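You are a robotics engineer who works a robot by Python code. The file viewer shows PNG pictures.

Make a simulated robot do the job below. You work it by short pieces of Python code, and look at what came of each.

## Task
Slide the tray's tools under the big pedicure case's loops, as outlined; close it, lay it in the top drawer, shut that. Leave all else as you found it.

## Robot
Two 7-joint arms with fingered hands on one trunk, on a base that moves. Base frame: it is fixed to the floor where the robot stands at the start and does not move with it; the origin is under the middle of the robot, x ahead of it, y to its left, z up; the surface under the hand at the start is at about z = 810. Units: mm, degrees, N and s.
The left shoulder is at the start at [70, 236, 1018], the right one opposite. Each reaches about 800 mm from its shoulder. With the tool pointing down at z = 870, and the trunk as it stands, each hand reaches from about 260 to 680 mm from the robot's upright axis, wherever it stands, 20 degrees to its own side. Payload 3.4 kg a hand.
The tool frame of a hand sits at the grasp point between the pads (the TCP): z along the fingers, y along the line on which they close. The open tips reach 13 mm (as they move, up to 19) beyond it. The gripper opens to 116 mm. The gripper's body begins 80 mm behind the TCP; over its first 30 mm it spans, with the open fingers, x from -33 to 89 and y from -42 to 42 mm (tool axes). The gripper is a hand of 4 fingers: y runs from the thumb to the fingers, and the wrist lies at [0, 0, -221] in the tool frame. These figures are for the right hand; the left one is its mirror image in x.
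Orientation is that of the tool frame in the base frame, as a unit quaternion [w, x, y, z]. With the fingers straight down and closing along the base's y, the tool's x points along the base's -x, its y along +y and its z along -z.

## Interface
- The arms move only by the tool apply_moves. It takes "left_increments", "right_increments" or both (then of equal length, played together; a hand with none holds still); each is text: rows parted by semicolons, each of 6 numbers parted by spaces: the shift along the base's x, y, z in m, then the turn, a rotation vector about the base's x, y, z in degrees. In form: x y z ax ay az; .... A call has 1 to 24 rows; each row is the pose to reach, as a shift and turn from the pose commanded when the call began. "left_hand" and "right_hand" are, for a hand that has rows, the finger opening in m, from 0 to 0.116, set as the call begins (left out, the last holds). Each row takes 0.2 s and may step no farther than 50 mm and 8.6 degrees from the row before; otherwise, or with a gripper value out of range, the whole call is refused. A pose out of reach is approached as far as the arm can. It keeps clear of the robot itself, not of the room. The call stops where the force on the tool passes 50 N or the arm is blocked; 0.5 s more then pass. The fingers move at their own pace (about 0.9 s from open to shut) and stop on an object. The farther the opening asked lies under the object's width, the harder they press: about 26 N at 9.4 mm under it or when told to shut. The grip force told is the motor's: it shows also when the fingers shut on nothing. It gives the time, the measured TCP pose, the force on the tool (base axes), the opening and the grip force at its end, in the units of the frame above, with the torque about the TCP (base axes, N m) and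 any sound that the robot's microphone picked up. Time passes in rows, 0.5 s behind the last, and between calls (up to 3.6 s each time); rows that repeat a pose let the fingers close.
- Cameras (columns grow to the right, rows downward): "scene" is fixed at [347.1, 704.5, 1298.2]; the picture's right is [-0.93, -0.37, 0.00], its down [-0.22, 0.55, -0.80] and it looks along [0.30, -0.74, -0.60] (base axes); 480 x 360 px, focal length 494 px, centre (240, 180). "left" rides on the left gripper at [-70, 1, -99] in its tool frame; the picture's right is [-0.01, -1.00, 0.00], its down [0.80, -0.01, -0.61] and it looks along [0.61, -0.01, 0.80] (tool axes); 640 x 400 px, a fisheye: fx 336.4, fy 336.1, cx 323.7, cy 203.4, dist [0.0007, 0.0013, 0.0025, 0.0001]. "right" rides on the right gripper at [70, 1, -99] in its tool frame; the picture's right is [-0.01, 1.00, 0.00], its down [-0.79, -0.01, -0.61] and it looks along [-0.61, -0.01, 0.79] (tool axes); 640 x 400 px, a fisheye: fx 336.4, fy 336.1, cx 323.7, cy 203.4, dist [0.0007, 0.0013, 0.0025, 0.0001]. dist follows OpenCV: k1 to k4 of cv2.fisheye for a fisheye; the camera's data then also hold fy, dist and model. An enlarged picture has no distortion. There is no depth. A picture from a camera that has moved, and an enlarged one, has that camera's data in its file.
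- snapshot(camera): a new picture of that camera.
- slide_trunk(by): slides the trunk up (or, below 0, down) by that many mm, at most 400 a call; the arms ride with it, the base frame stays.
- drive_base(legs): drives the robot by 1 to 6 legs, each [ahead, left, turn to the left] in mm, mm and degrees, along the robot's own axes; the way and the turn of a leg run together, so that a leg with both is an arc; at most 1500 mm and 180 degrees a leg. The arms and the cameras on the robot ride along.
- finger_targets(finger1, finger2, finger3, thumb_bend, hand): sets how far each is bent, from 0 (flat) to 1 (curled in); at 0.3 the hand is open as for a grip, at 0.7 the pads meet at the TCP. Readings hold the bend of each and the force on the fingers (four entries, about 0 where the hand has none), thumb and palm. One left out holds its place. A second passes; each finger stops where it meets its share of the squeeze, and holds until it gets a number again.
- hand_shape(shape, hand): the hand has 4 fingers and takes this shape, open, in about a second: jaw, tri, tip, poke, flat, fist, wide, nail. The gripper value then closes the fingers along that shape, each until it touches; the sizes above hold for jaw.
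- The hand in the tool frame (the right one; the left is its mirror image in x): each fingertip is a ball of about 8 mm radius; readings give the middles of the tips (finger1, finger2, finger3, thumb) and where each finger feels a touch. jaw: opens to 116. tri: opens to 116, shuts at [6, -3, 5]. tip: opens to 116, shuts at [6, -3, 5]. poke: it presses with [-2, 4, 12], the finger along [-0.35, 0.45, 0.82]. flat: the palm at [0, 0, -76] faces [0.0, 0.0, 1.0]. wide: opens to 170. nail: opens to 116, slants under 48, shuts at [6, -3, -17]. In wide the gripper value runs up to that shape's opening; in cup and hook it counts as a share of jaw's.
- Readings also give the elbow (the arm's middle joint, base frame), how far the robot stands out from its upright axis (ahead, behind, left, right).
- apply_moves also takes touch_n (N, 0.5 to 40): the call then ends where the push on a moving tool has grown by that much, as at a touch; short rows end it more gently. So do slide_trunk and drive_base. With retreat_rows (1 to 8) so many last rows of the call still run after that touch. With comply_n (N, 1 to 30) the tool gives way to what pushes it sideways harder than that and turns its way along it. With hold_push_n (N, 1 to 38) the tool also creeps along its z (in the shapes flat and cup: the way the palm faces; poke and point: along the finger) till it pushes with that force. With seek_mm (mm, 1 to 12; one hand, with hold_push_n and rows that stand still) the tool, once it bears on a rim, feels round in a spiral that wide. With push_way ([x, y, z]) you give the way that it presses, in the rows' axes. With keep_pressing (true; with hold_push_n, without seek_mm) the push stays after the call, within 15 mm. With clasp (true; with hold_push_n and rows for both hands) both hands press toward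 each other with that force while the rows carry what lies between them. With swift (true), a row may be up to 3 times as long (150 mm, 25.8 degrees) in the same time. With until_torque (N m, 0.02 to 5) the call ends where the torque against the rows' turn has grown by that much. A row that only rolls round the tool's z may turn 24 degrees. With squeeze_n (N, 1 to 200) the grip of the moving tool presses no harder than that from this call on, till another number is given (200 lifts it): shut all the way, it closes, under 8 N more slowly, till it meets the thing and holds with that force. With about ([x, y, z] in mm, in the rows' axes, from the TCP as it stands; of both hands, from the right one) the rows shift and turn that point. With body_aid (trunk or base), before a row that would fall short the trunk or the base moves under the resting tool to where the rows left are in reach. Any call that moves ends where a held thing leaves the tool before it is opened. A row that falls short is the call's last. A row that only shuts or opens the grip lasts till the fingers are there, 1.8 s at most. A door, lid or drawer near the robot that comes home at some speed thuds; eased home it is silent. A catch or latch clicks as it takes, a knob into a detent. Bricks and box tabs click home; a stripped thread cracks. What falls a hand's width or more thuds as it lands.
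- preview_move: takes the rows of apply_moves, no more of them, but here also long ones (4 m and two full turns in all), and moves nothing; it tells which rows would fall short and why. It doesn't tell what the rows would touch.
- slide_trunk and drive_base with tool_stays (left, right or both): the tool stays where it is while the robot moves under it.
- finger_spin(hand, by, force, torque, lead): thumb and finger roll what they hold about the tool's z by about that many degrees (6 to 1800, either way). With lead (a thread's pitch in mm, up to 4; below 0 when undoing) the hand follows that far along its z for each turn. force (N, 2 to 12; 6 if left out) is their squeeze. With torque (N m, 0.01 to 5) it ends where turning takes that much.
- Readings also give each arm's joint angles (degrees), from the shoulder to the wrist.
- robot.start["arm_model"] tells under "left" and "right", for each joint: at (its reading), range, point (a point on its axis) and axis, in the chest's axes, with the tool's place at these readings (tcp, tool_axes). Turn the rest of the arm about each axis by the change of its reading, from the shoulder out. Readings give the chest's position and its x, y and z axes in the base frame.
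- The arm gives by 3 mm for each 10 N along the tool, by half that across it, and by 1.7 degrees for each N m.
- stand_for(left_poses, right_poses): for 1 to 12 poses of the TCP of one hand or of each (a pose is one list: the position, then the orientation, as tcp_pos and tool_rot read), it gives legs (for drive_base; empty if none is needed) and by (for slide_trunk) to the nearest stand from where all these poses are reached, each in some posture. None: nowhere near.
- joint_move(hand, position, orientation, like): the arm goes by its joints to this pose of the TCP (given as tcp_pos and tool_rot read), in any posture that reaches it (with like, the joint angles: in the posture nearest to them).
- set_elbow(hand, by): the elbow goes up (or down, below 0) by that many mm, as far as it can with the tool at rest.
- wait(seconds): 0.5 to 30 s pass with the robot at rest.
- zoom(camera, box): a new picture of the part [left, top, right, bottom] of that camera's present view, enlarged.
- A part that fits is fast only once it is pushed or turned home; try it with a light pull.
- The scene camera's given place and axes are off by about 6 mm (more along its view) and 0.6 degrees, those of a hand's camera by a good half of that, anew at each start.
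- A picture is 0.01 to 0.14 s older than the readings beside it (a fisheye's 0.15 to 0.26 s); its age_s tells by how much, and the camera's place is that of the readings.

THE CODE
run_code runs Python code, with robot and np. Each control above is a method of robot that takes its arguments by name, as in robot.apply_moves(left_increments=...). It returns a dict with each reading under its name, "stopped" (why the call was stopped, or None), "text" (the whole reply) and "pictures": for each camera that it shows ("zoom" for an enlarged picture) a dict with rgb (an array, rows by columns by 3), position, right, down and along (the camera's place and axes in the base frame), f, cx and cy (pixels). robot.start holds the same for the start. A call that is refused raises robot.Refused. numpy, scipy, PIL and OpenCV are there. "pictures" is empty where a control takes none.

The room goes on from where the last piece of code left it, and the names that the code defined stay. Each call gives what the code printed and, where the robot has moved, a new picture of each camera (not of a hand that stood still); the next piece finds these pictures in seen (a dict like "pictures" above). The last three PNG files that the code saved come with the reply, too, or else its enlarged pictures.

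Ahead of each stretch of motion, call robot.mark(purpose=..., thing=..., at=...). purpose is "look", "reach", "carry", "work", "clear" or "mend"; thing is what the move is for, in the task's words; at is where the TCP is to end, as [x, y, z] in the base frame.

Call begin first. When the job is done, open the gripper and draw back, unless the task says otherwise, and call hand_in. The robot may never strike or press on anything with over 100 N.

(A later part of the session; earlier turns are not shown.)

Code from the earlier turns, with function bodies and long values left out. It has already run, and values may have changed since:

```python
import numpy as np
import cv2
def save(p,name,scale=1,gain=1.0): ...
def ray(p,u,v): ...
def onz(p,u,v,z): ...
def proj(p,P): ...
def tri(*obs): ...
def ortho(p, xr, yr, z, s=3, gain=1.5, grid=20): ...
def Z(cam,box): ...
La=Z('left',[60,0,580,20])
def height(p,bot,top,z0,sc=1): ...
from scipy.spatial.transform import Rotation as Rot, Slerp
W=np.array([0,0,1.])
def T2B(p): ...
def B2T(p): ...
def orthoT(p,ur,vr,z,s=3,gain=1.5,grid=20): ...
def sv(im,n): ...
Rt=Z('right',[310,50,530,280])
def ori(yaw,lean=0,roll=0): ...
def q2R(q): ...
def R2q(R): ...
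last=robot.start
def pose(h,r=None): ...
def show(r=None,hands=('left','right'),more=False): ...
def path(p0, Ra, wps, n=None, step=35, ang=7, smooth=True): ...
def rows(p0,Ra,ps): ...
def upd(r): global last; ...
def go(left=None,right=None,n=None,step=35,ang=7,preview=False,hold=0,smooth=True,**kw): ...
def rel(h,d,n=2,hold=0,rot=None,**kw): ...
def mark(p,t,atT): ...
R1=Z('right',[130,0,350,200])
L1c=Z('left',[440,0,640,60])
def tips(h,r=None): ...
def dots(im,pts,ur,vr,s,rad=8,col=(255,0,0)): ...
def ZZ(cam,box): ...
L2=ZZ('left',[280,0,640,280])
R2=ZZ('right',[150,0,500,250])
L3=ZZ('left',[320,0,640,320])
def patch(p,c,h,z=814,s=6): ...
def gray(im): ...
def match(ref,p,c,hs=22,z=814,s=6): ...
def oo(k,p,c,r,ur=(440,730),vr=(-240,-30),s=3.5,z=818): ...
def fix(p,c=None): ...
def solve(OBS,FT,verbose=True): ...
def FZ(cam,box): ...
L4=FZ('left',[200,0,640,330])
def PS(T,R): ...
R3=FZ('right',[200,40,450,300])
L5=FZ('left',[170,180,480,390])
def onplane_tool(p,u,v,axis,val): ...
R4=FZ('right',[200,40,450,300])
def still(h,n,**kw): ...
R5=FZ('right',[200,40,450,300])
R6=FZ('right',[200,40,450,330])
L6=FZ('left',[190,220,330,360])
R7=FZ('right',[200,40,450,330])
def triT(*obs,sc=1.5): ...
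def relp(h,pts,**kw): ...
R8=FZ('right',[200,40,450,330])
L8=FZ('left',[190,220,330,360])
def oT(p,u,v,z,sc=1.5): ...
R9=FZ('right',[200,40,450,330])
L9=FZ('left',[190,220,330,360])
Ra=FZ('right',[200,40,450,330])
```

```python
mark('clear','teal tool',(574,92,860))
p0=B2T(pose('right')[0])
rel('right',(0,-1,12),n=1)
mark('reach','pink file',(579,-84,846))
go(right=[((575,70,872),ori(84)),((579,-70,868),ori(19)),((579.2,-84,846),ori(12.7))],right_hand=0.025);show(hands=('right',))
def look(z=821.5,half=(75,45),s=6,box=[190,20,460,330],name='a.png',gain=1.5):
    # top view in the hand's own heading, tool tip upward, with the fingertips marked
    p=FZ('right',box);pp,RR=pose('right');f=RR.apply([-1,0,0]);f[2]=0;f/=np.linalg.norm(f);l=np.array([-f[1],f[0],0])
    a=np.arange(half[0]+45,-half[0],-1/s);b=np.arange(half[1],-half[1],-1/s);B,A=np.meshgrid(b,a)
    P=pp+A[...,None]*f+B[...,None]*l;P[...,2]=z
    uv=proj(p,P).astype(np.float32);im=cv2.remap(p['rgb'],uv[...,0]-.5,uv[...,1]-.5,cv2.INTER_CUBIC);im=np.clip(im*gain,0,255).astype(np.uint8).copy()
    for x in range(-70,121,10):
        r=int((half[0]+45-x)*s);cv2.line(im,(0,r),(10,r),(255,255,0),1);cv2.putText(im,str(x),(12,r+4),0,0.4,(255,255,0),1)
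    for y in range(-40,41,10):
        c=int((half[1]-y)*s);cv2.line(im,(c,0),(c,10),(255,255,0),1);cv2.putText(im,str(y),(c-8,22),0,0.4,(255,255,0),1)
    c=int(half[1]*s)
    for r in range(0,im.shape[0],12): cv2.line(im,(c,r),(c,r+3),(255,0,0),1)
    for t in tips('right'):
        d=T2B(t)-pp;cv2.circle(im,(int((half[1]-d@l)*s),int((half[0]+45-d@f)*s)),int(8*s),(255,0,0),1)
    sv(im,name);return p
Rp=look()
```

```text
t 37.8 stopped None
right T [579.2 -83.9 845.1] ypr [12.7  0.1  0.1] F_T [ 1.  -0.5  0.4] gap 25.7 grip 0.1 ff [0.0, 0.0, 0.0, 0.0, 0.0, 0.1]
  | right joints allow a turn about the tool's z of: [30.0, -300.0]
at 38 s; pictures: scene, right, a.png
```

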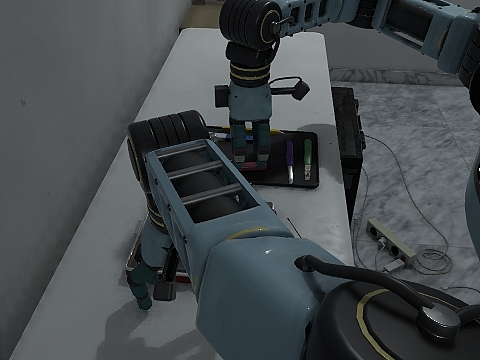

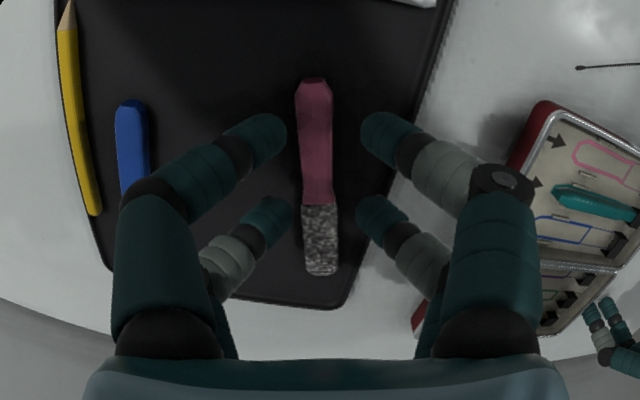

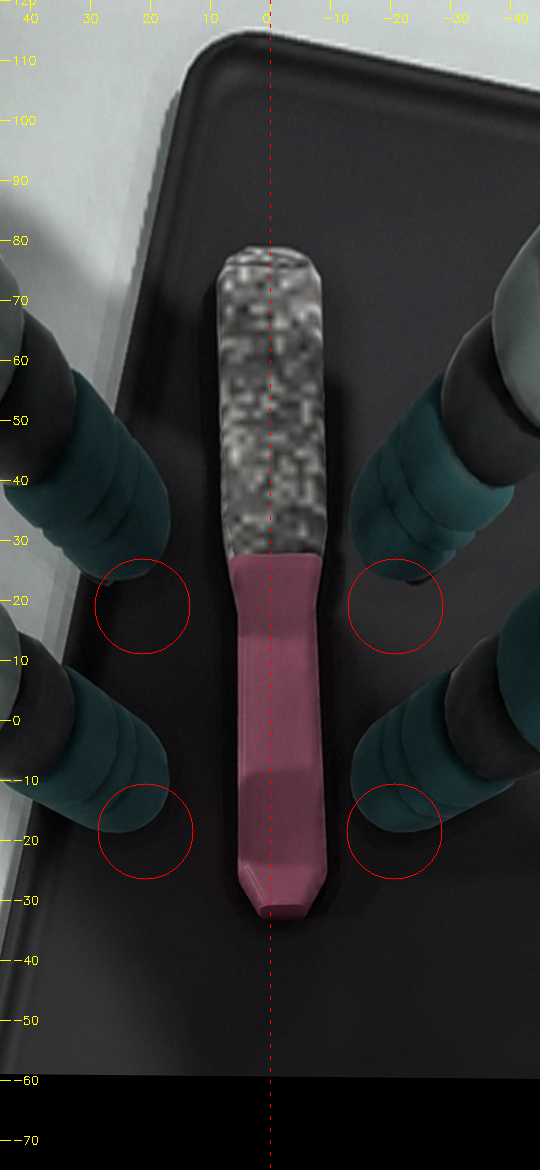

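```python
def mount(p):
    pp,RR=p['tp'];A=np.stack([p['right'],p['down'],p['along']],1)
    return RR.inv().apply(p['position']-pp),RR.inv()*Rot.from_matrix(A)
MT={}
for h,ps in (('right',[fix(Rt),fix(R1),fix(R2),R3,R4,R5,R6,R7,R8,R9,Ra,Rp]),('left',[fix(La),fix(L1c),fix(L2),fix(L3),L4,L5,L6,L8,L9])):
    ms=[mount(p) for p in ps];Rm=Rot.concatenate([m[1] for m in ms]).mean()
    for m in ms: print(h,m[0].round(1),np.degrees((m[1]*Rm.inv()).as_rotvec()).round(2))
    MT[h]=[np.mean([m[0] for m in ms],0),Rm];print(MT[h][0],Rm.as_matrix().T)
def refix(p):
    q=dict(p);pp,RR=p['tp'];t,Rm=MT[p['cam']]
    q['position']=pp+RR.apply(t);q['right'],q['down'],q['along']=(RR*Rm).as_matrix().T;return q
def FZ(cam,box):
    p=ZZ(cam,box);return fix(p) if cam=='scene' else refix(p)
# where the fingers' seam falls in the tool frame
for p,a,b in ((R8,(471,345),(480,595)),(R9,(478,340),(479,595)),(Ra,(478,340),(480,595)),(R5,(480,380),(482,650)),(R4,(472,385),(478,655))):
    q=refix(p);print(onplane_tool(q,a[0]/1.5,a[1]/1.5,0,19).round(1),onplane_tool(q,b[0]/1.5,b[1]/1.5,0,-19).round(1))
Rp=look()
```

```text
right [  68.5   -1.3 -100.4] [ 0.13 -0.06  0.11]
right [  67.6   -1.5 -100.9] [-0.14 -0.06  0.02]
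right [  68.5   -0.6 -102.6] [0.03 0.08 0.07]
right [  68.3   -2.7 -102.3] [ 0.    0.11 -0.03]
right [  69.2   -1.7 -104.4] [-0.06  0.02 -0.11]
right [  69.    -0.4 -103.6] [ 0.08 -0.04 -0.06]
right [  68.4   -1.7 -102.9] [-0.03 -0.04 -0.12]
right [  67.7   -0.8 -100.5] [-0.03 -0.11  0.  ]
right [  68.3   -1.6 -101.5] [0.1  0.03 0.13]
right [  68.4   -1.7 -102. ] [ 0.1  -0.05 -0.04]
right [  67.4   -1.3 -102. ] [-0.17  0.1   0.08]
right [  68.5    0.4 -102.8] [-0.01  0.01 -0.04]
[  68.32   -1.22 -102.16] [[-0.01  1.   -0.01]
 [-0.8  -0.01 -0.6 ]
 [-0.6   0.01  0.8 ]]
left [-71.9  -3.6 -95.1] [ 0.09  0.08 -0.06]
left [-71.9  -5.1 -93.6] [-0.08 -0.01 -0.01]
left [-70.9  -7.1 -95.2] [-0.16 -0.06  0.17]
left [-69.9  -7.2 -95.4] [-0.14 -0.02 -0.01]
left [-70.4  -6.5 -95.2] [-0.06 -0.01  0.01]
left [-71.   -8.3 -97.4] [ 0.05  0.03 -0.12]
left [-69.7  -7.2 -96.9] [ 0.13 -0.02  0.03]
left [-69.7  -7.2 -96.9] [ 0.13  0.   -0.03]
left [-69.7  -7.3 -96.9] [0.05 0.02 0.02]
[-70.57  -6.61 -95.86] [[-0.01 -1.   -0.  ]
 [ 0.79 -0.01 -0.61]
 [ 0.61 -0.01  0.79]]
[19.  -0.7  1.7] [-19.    0.1   2.8]
[19.   0.1  3. ] [-19.   -0.    2.8]
[19.   0.1  3. ] [-19.    0.1   2.8]
[19.   0.3  3.3] [-19.    0.4   6.2]
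[19.  -0.5  2.2] [-19.   -0.1   5.2]
at 38 s; pictures: a.png
```

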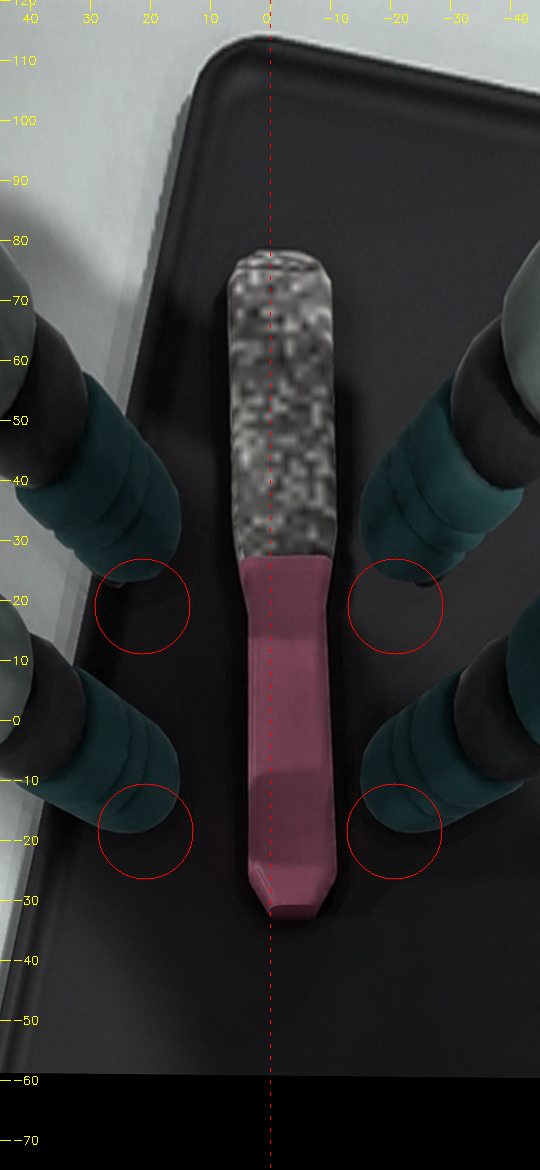

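```python
def hv(fwd,left,dz=0):
    pp,RR=pose('right');f=RR.apply([-1,0,0]);f[2]=0;f/=np.linalg.norm(f);l=np.array([-f[1],f[0],0])
    return B2T(f*fwd+l*left+W*dz)
def down_to_tray(fwd,left,dyaw,opening,zt=823.0):
    z=B2T(pose('right')[0])[2];d=hv(fwd,left);dz=zt-z;n=int(np.ceil(-dz/2.8));pts=[]
    for i in range(n):
        s=min(1,(i+1)/3);pts.append((d[0]*s,d[1]*s,dz*(i+1)/n,0,0,dyaw*s))
    return relp('right',pts,touch_n=2.0,right_hand=opening)
mark('reach','pink file',(578,-87.5,827))
down_to_tray(-2,-3.2,1.15,0.022);show(hands=('right',))
Rp=look()
```

```text
t 40.0 stopped stopped in row 8 (right hand): the force on the tool changed by as much as was asked; the commanded pose now lies on the row's line, as far along as the tool got
right T [578.5 -87.  828.2] ypr [13.7  0.2  0.1] F_T [-0.   0.3  0.6] gap 21.0 grip 0.0 ff [0.0, 0.0, 0.0, 0.0, 0.0, 0.0]
  | right joints allow a turn about the tool's z of: [30.0, -300.0]
  | stopped in row 8 (right hand): the force on the tool changed by as much as was asked; the commanded pose now lies on the row's line, as far along as the tool got
at 40 s; pictures: scene, right, a.png
```

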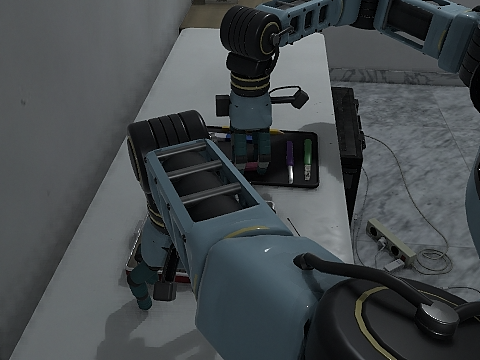

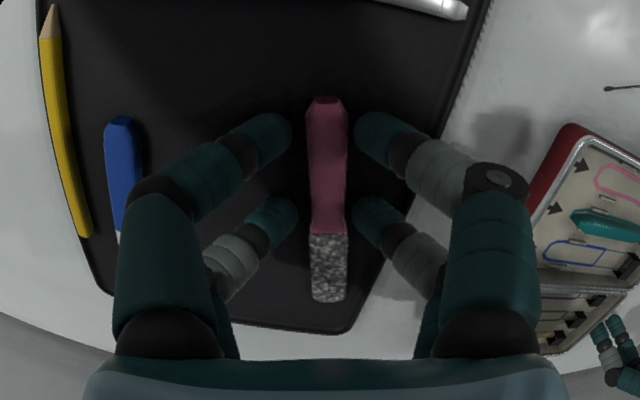

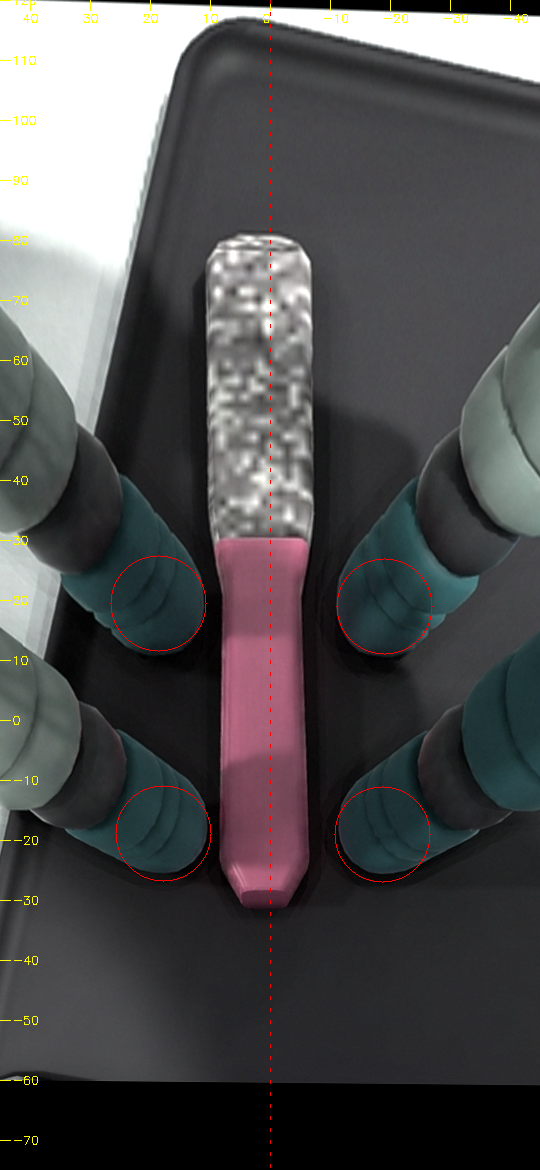

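```python
def grip_lift(sq=6):
    still('right',3,right_hand=0.0,squeeze_n=sq,hold_push_n=3);show(hands=('right',))
    rel('right',(0,0,16),n=2);show(hands=('right',))
    return last['stopped'] is None and max(last['right_finger forces'][:5])>1.5
mark('carry','pink file',(546,57,858))
ok=grip_lift()
if ok:
    go(right=[((574,-72,872),ori(22,-1)),((549,30,874),ori(80,-10)),((545.8,57,858),ori(90.3,-12))]);show(hands=('right',),more=True)
Rq=FZ('right',[200,40,450,350]);save(Rq,'a.png',1.5,1.3)
Lq=FZ('left',[130,220,290,380]);save(Lq,'c.png',1.5,1.5)
```

```text
t 41.4 stopped None
right T [578.3 -86.7 828.1] ypr [13.7  0.3  0.1] F_T [ 0.5 -0.   1.7] gap 8.2 grip 6.3 ff [6.4, 5.7, 5.4, 0.0, 7.5, 0.0]
  | right joints allow a turn about the tool's z of: [30.0, -300.0]
t 42.3 stopped None
right T [579.  -86.  843.2] ypr [13.6  0.4 -0. ] F_T [-0.2  0.1  0.7] gap 8.2 grip 6.5 ff [6.1, 5.6, 5.3, 0.0, 6.3, 0.0]
  | right joints allow a turn about the tool's z of: [40.0, -300.0]
t 45.3 stopped None
right T [544.7  56.  858.5] ypr [90.4 11.7 -0. ] F_T [ 0.4 -0.  -0.3] gap 8.2 grip 6.1 ff [5.8, 5.3, 5.2, 0.0, 5.9, 0.0]
   tips [[18.8, 14.2, 5.3], [-18.8, 11.8, 3.3], [-18.2, -12.1, 4.5], [19.4, -11.6, 4.5]] j [100.6, 22.9, -91.5, 105.8, -81.6, 101.6, 82.1] elbow [ 474. -195. 1073.] tq [-0.01, -0.04, -0.02]
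  | right joints allow a turn about the tool's z of: [90.0, -250.0]
at 45 s; pictures: scene, right, a.png, c.png
```

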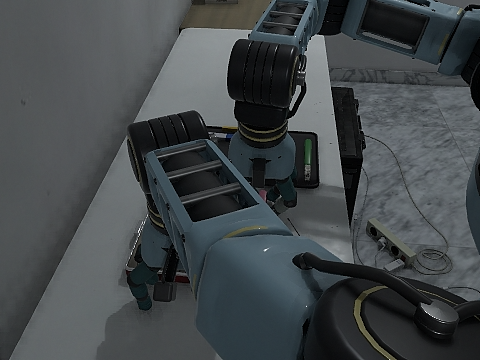

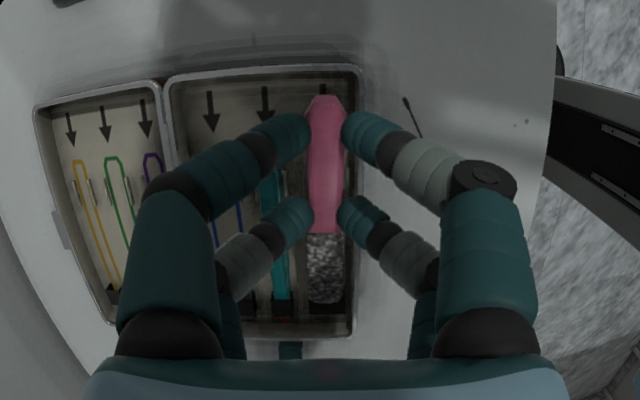

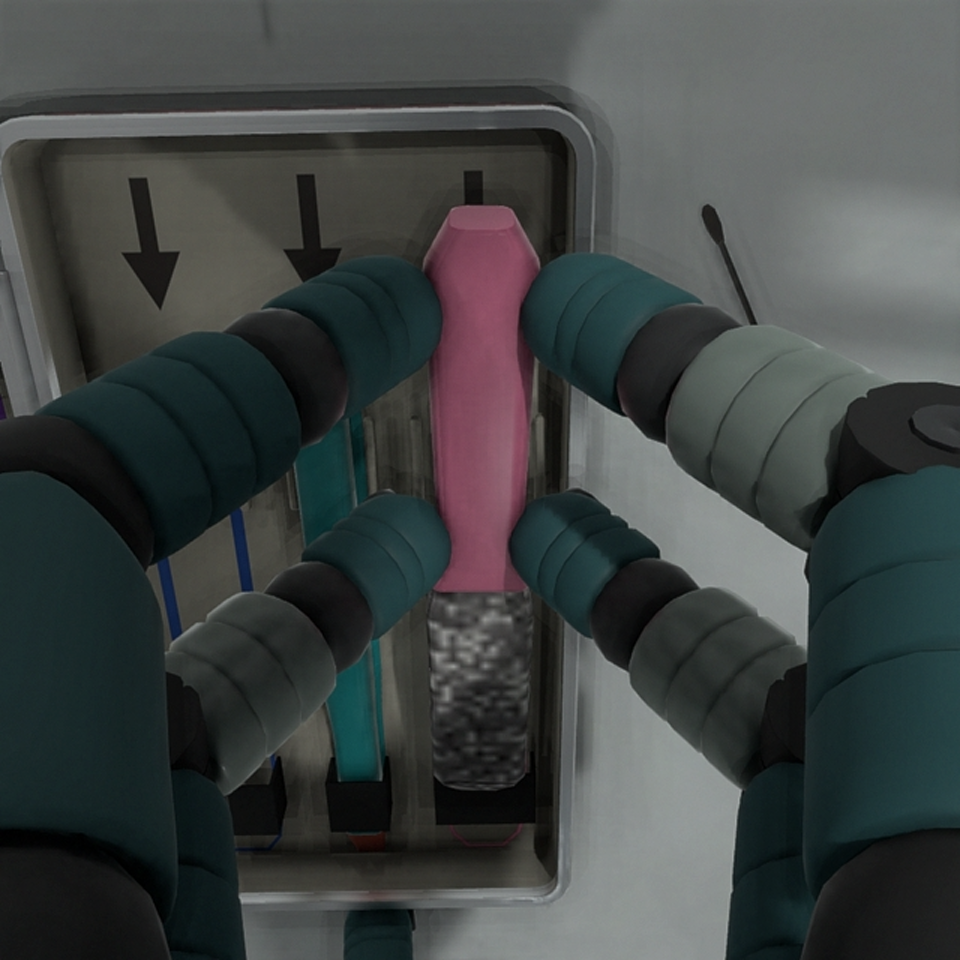

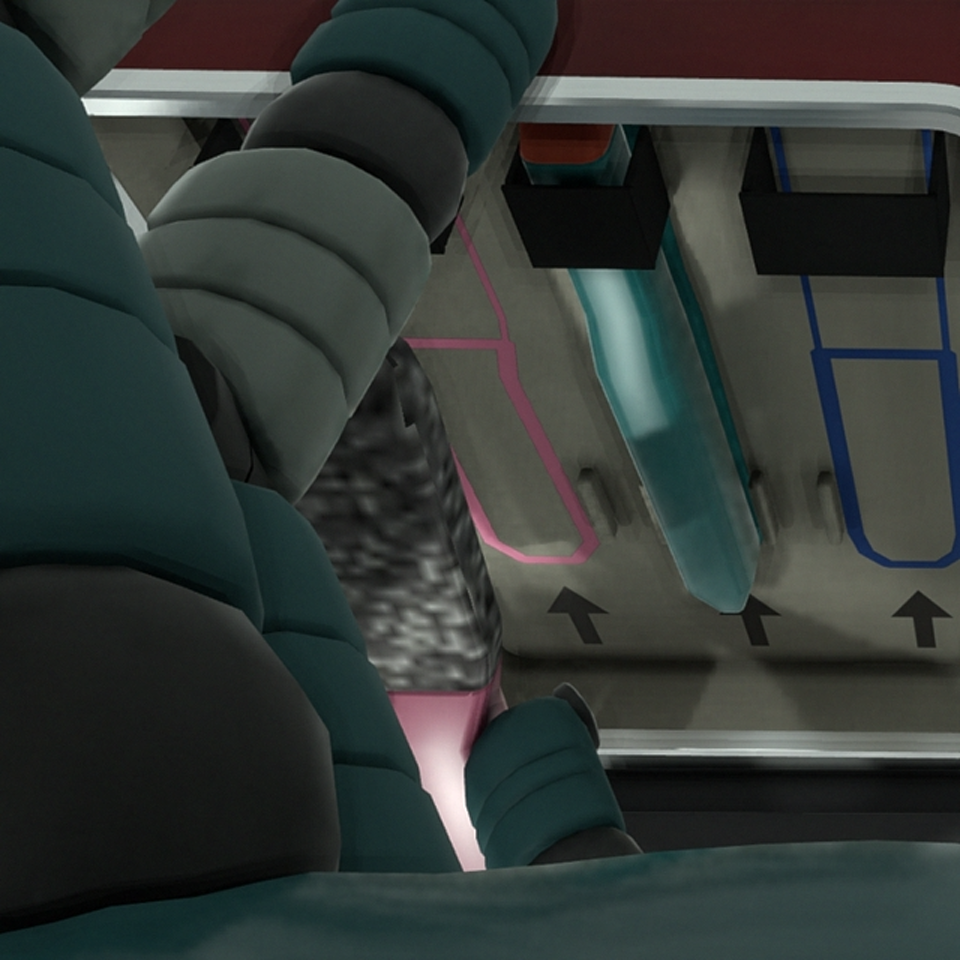

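```python
def heldT(p,u,v,zt,sc=1.5):
    pp,RR=p['tp'];q=onplane_tool(p,u/sc,v/sc,2,zt);return q.round(1),B2T(pp+RR.apply(q)).round(1)
print('tip',heldT(Rq,479,789,12),'junction',heldT(Rq,481,591,7),'rear',heldT(Rq,481,228,7))
print('junction tri',triT((Rq,436,590),(Lq,490,692)))
print('arrow tail',oT(Rq,473,172,813.6),'outline tip',oT(Rq,487,846,813.6),'loop far top',oT(Rq,485,824,820.7),'loop base rear',oT(Rq,533,760,813.6),'teal arrow',oT(Rq,305,175,813.6),'teal loop',oT(Rq,359,782,822.8))
```

```text
tip (array([-89.2,  -0.3,  12. ]), array([544.3, 140.9, 828.7])) junction (array([-30.5,   0.3,   7. ]), array([544.2,  84.5, 845.4])) rear (array([28.6,  0.6,  7. ]), array([544.3,  26.6, 857.5]))
junction tri (array([552.4,  84.7, 844. ]), [1.0, 1.0])
arrow tail [544.9  24.1 813.6] outline tip [542.3 171.8 813.6] loop far top [542.9 158.1 820.7] loop base rear [532.2 146.5 813.6] teal arrow [572.4  24.4 813.6] teal loop [569.5 144.  822.8]
at 45 s; pictures: none, as the robot has not moved
```

```python
mark('work','pink file under its loop',(544.5,63,847))
pts=[(0,0,-3,0,0,0.4),(0,0,-6,0,0,0.8),(0,0,-9,0,0,1),(0,0.5,-11.3,0,0,1),(0,2.5,-11.6,0,0,1),(-0.1,4.5,-11.6,0,0,1),(-0.1,6.5,-11.6,0,0,1)]
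relp('right',pts,touch_n=2.5);show(hands=('right',))
Rq=FZ('right',[200,40,450,350]);save(Rq,'a.png',1.5,1.3)
Rz=FZ('right',[285,270,365,345]);save(Rz,'b.png',1.2,2.2)
Lq=FZ('left',[130,220,290,380]);save(Lq,'c.png',1.5,1.5)
```

```text
t 47.1 stopped None
right T [544.7  63.6 845.3] ypr [91.6 11.7  0.1] F_T [ 0.7 -0.3 -0.6] gap 8.2 grip 5.6 ff [5.8, 5.3, 5.1, 0.0, 5.8, 0.0]
  | right joints allow a turn about the tool's z of: [90.0, -250.0]
at 47 s; pictures: scene, right, a.png, b.png, c.png
```

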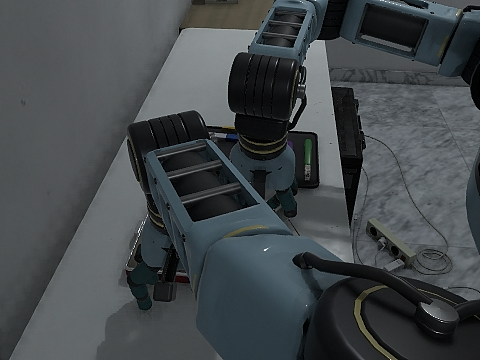

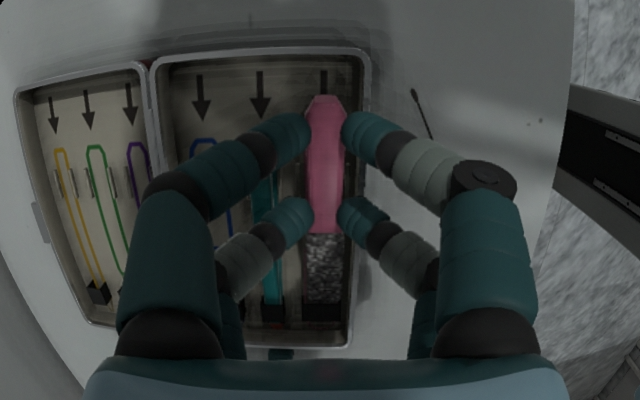

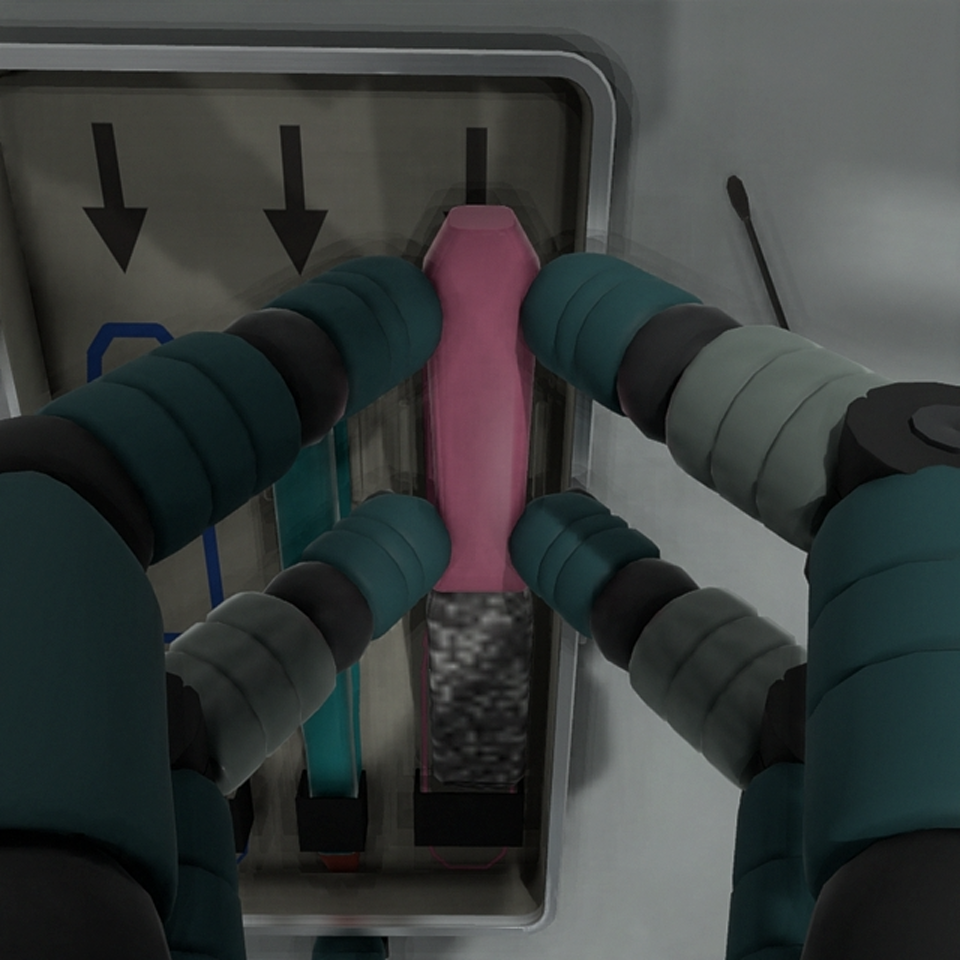

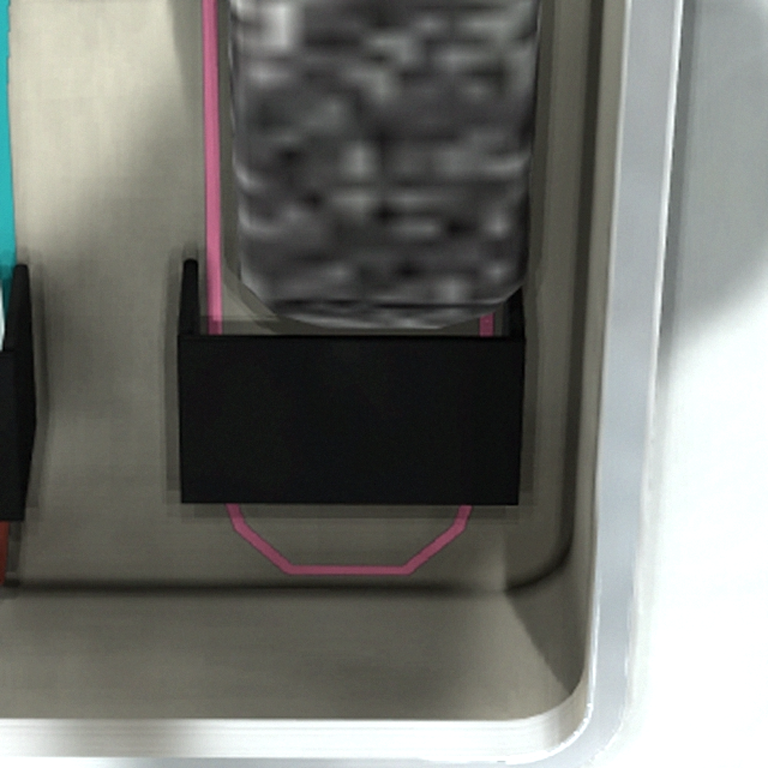

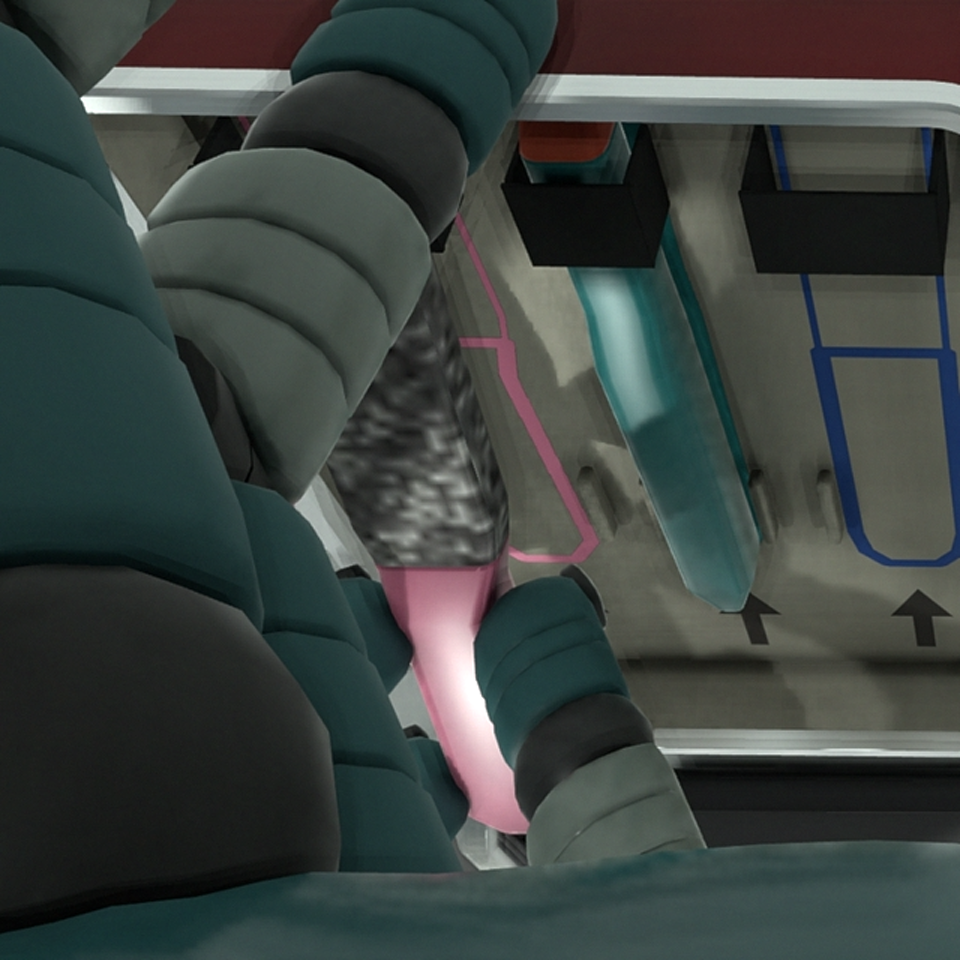

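```python
relp('right',[(0.8,0,0,0,0,-0.75),(0.8,2,0,0,0,-0.75)],touch_n=2.5);show(hands=('right',))
Rz=FZ('right',[285,270,365,345]);save(Rz,'b.png',1.2,2.2)
```

```text
t 48.0 stopped None
right T [545.2  65.7 845.9] ypr [90.9 11.8  0.1] F_T [-1.1  0.3 -0.7] gap 8.2 grip 5.9 ff [6.1, 4.8, 4.9, 0.1, 6.1, 0.0]
  | right joints allow a turn about the tool's z of: [90.0, -250.0]
at 48 s; pictures: scene, b.png
```

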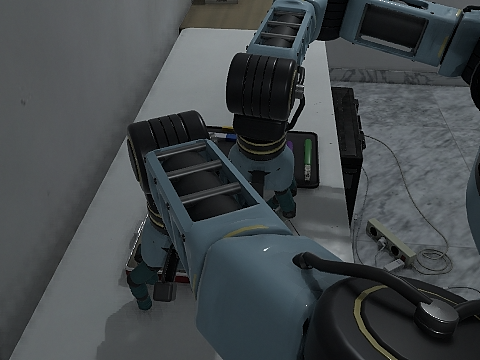

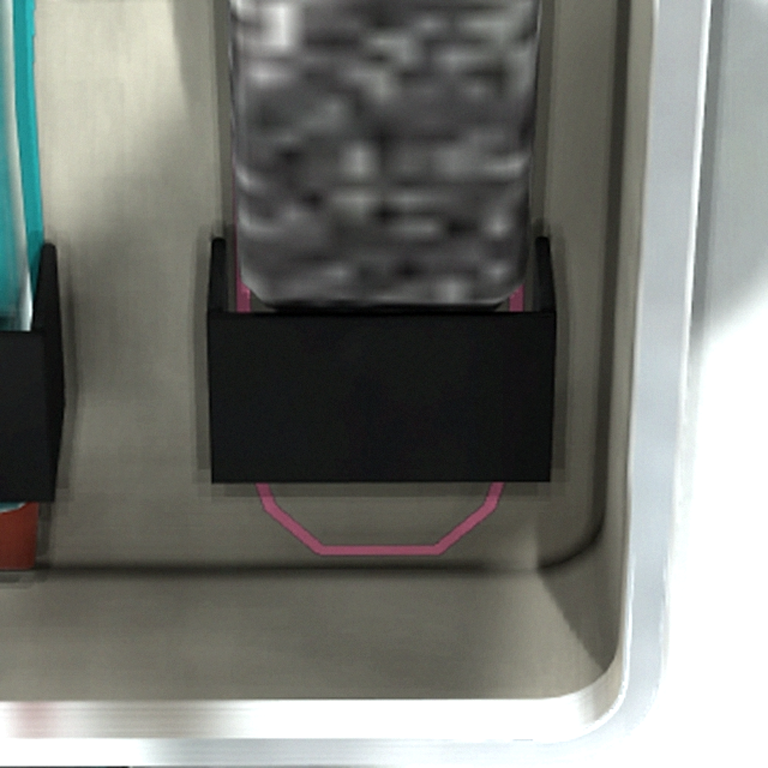

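```python
still('right',1,right_hand=0.020);show(hands=('right',))
Rq=FZ('right',[200,40,450,350]);save(Rq,'a.png',1.5,1.3)
Lq=FZ('left',[130,220,290,380]);save(Lq,'c.png',1.5,1.5)
```

```text
t 48.9 stopped None
right T [545.1  65.9 846.1] ypr [91.  11.8  0.1] F_T [-0.1 -0.2  0.1] gap 17.5 grip 0.0 ff [0.0, 0.0, 0.1, 0.0, 0.0, 0.1]
  | right joints allow a turn about the tool's z of: [90.0, -250.0]
at 49 s; pictures: scene, right, a.png, c.png
```

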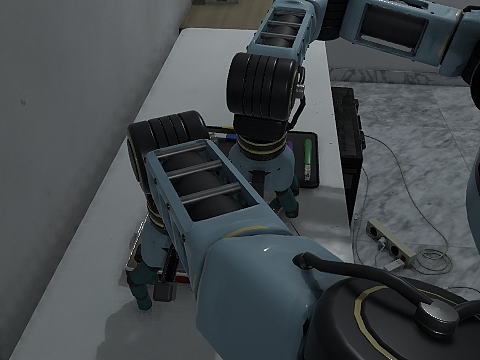

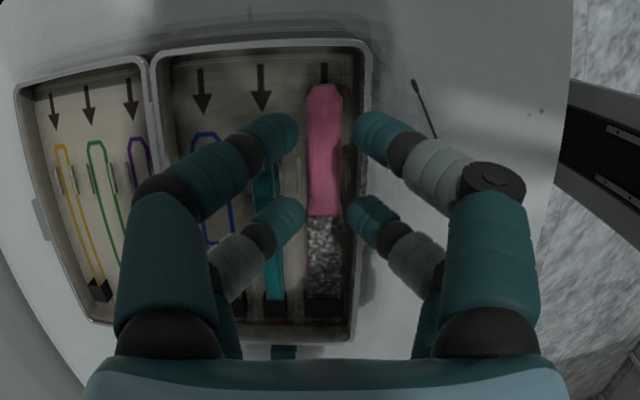

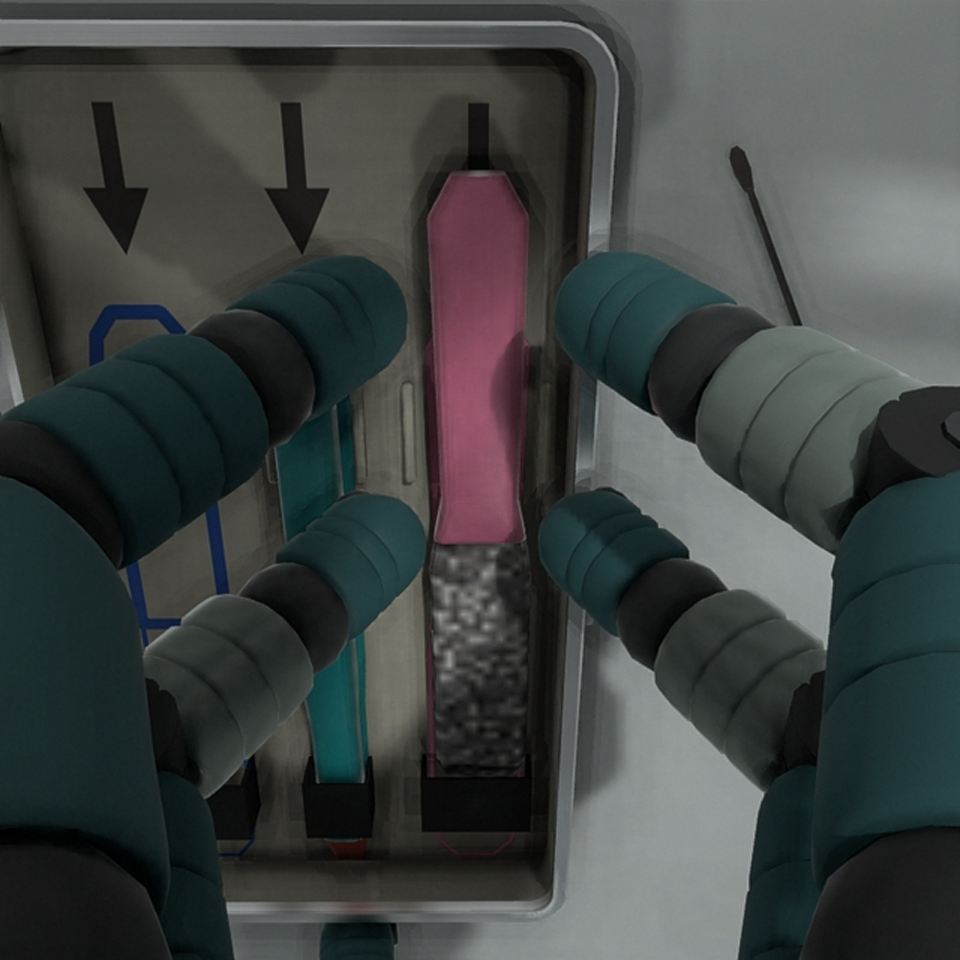

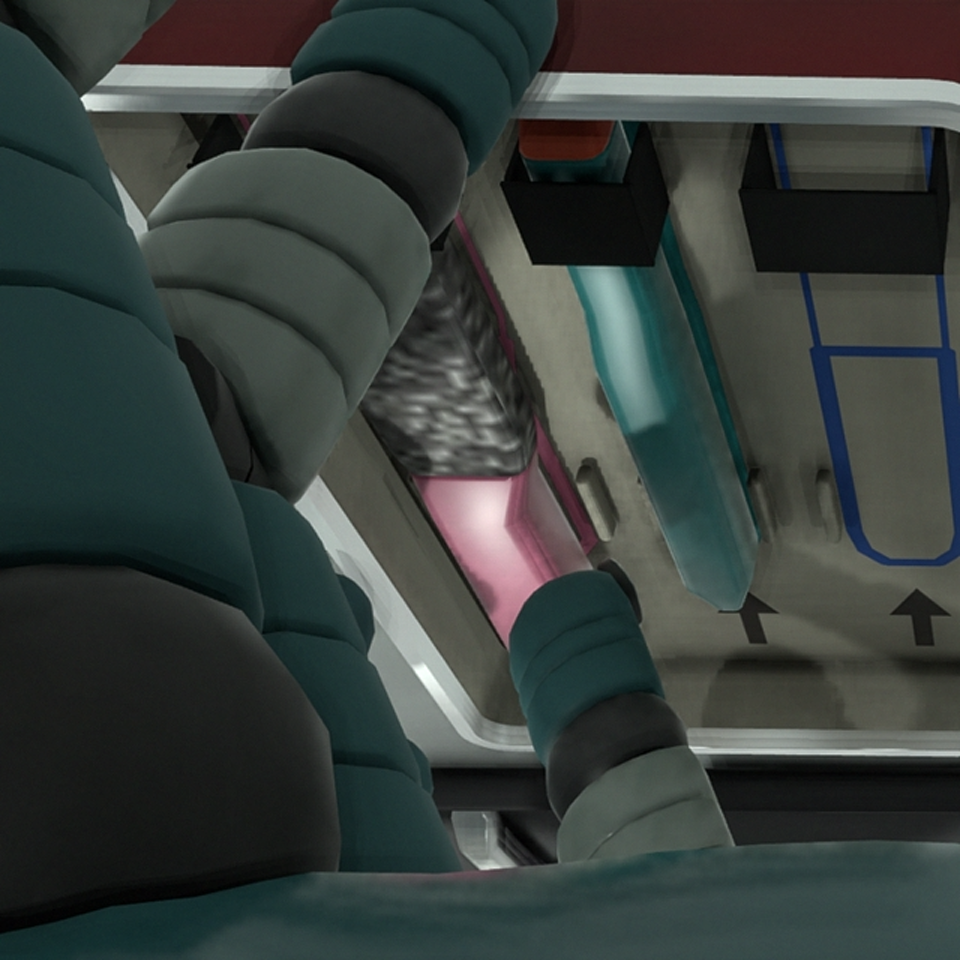

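```python
a=oT(Rq,478,176,821.5);b=oT(Rq,128,313,813.6);print(a,b);rem=b[1]-a[1];print(rem)
mark('work','pink file under its loop',(546.5,62+rem,839))
relp('right',[(0.5,-1,0),(1,-2,0),(1.5,-3,-1),(1.8,-4,-3),(1.8,-4,-5),(1.8,-4,-7),(1.8,-4,-9),(1.8,-4,-11)],right_hand=0.0,touch_n=3);show(hands=('right',),more=True)
Rq=FZ('right',[200,40,450,350]);save(Rq,'a.png',1.5,1.3)
Lq=FZ('left',[130,220,290,380]);save(Lq,'c.png',1.5,1.5)
```

```text
[545.   32.7 821.5] [600.7  54.4 813.6]
21.699999999999996
t 50.9 stopped stopped in row 7 (right hand): the force on the tool changed by as much as was asked; the commanded pose now lies on the row's line, as far along as the tool got
right T [545.9  60.8 841.3] ypr [91.  11.8  0.1] F_T [ 1.  -0.1  1.7] gap 0.0 grip 5.9 ff [0.0, 0.0, 0.1, 0.0, 0.1, 0.0]
   tips [[18.9, 6.1, 5.0], [-19.5, 5.7, 3.6], [-18.8, -6.5, 2.9], [17.8, -4.7, 4.7]] j [98.9, 22.1, -92.7, 105.3, -83.5, 100.0, 81.9] elbow [ 478. -190. 1064.] tq [0.0, 0.0, 0.0]
  | right joints allow a turn about the tool's z of: [90.0, -250.0]
  | stopped in row 7 (right hand): the force on the tool changed by as much as was asked; the commanded pose now lies on the row's line, as far along as the tool got
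at 51 s; pictures: scene, right, a.png, c.png
```

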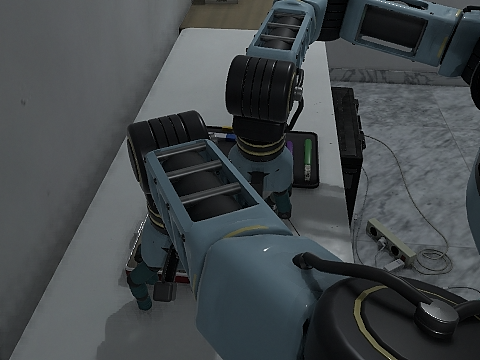

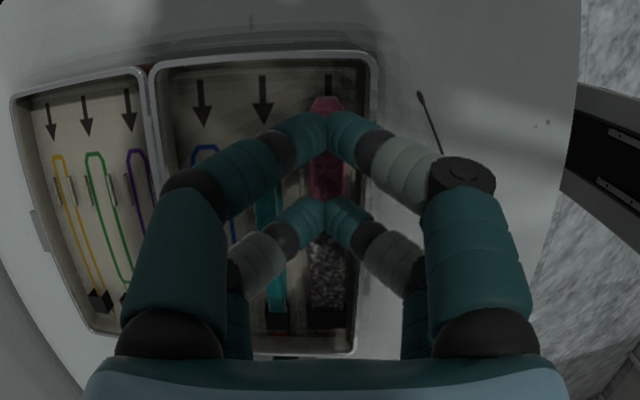

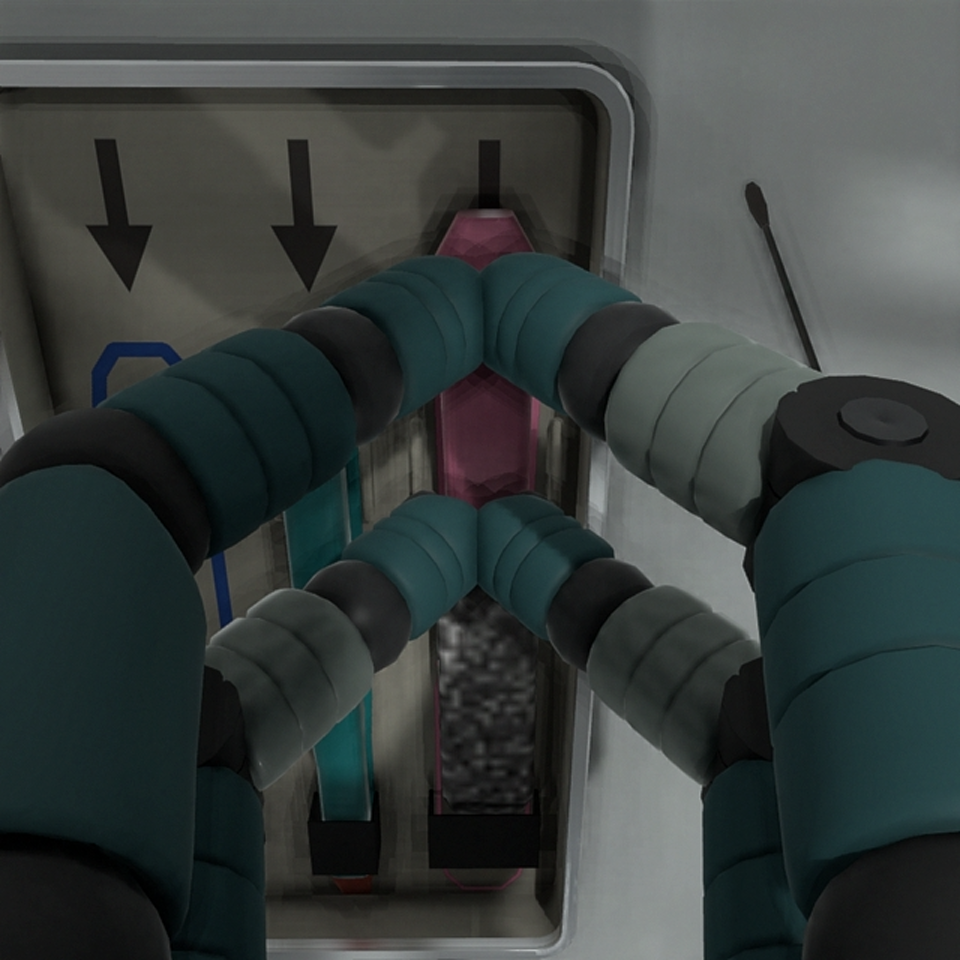

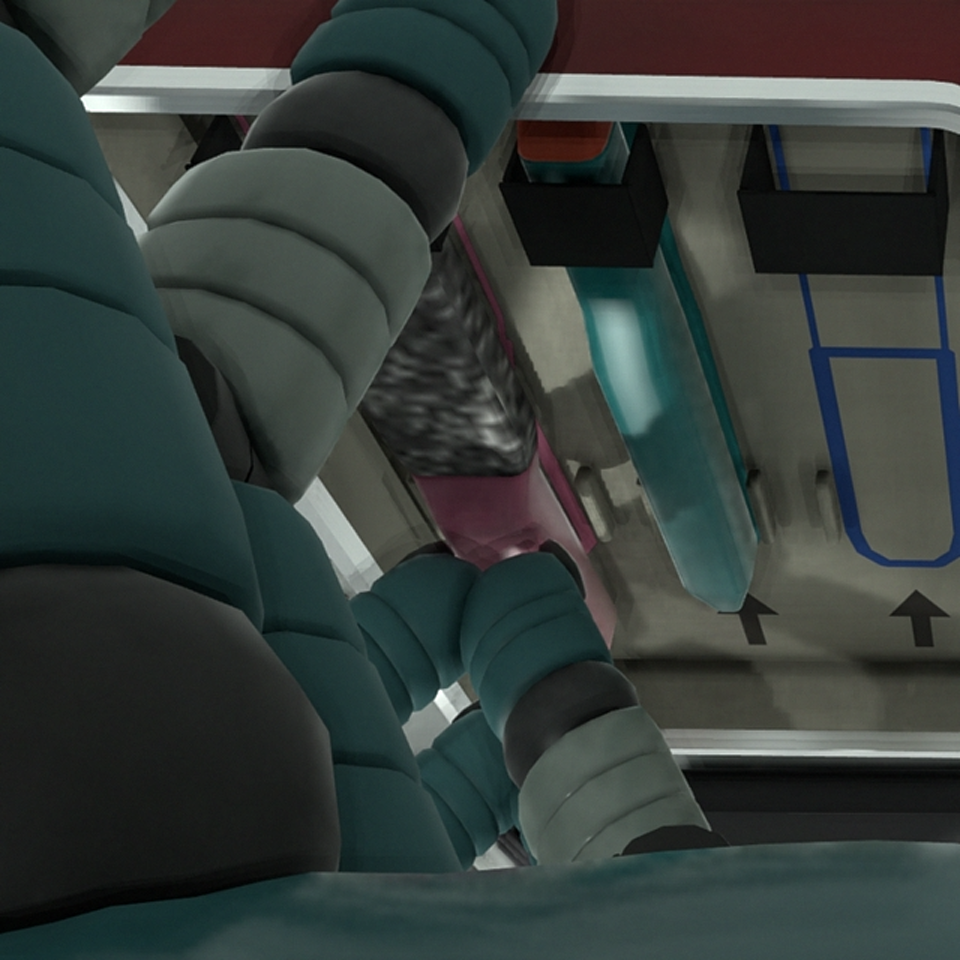

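```python
def stroke(d,push=8,yaw=91,pre=2):
    n=int(np.ceil(d/3.2));k=-np.sin(np.radians(yaw-90))
    pts=[(0,0,0)]*pre+[(k*d*(i+1)/n,d*(i+1)/n,0) for i in range(n)]
    return relp('right',pts,hold_push_n=push,push_way=[0,0,-1])
stroke(23);show()
Rq=FZ('right',[200,40,450,350]);save(Rq,'a.png',1.5,1.3)
```

```text
t 53.4 stopped None
left T [619.5 204.3 828.3] ypr [91.   5.9  0.1] F_T [-0.   0.6  0.7] gap 84.2 grip 0.1 ff [0.0, 0.7, 0.0, 0.0, 0.0, 0.0]
right T [547.8  83.9 841.2] ypr [91.  11.6  0.3] F_T [ 0.9 -2.5  6.4] gap 0.0 grip 6.0 ff [0.0, 0.0, 0.0, 0.1, 0.0, 0.1]
  | right joints allow a turn about the tool's z of: [90.0, -250.0]
at 53 s; pictures: scene, right, a.png
```

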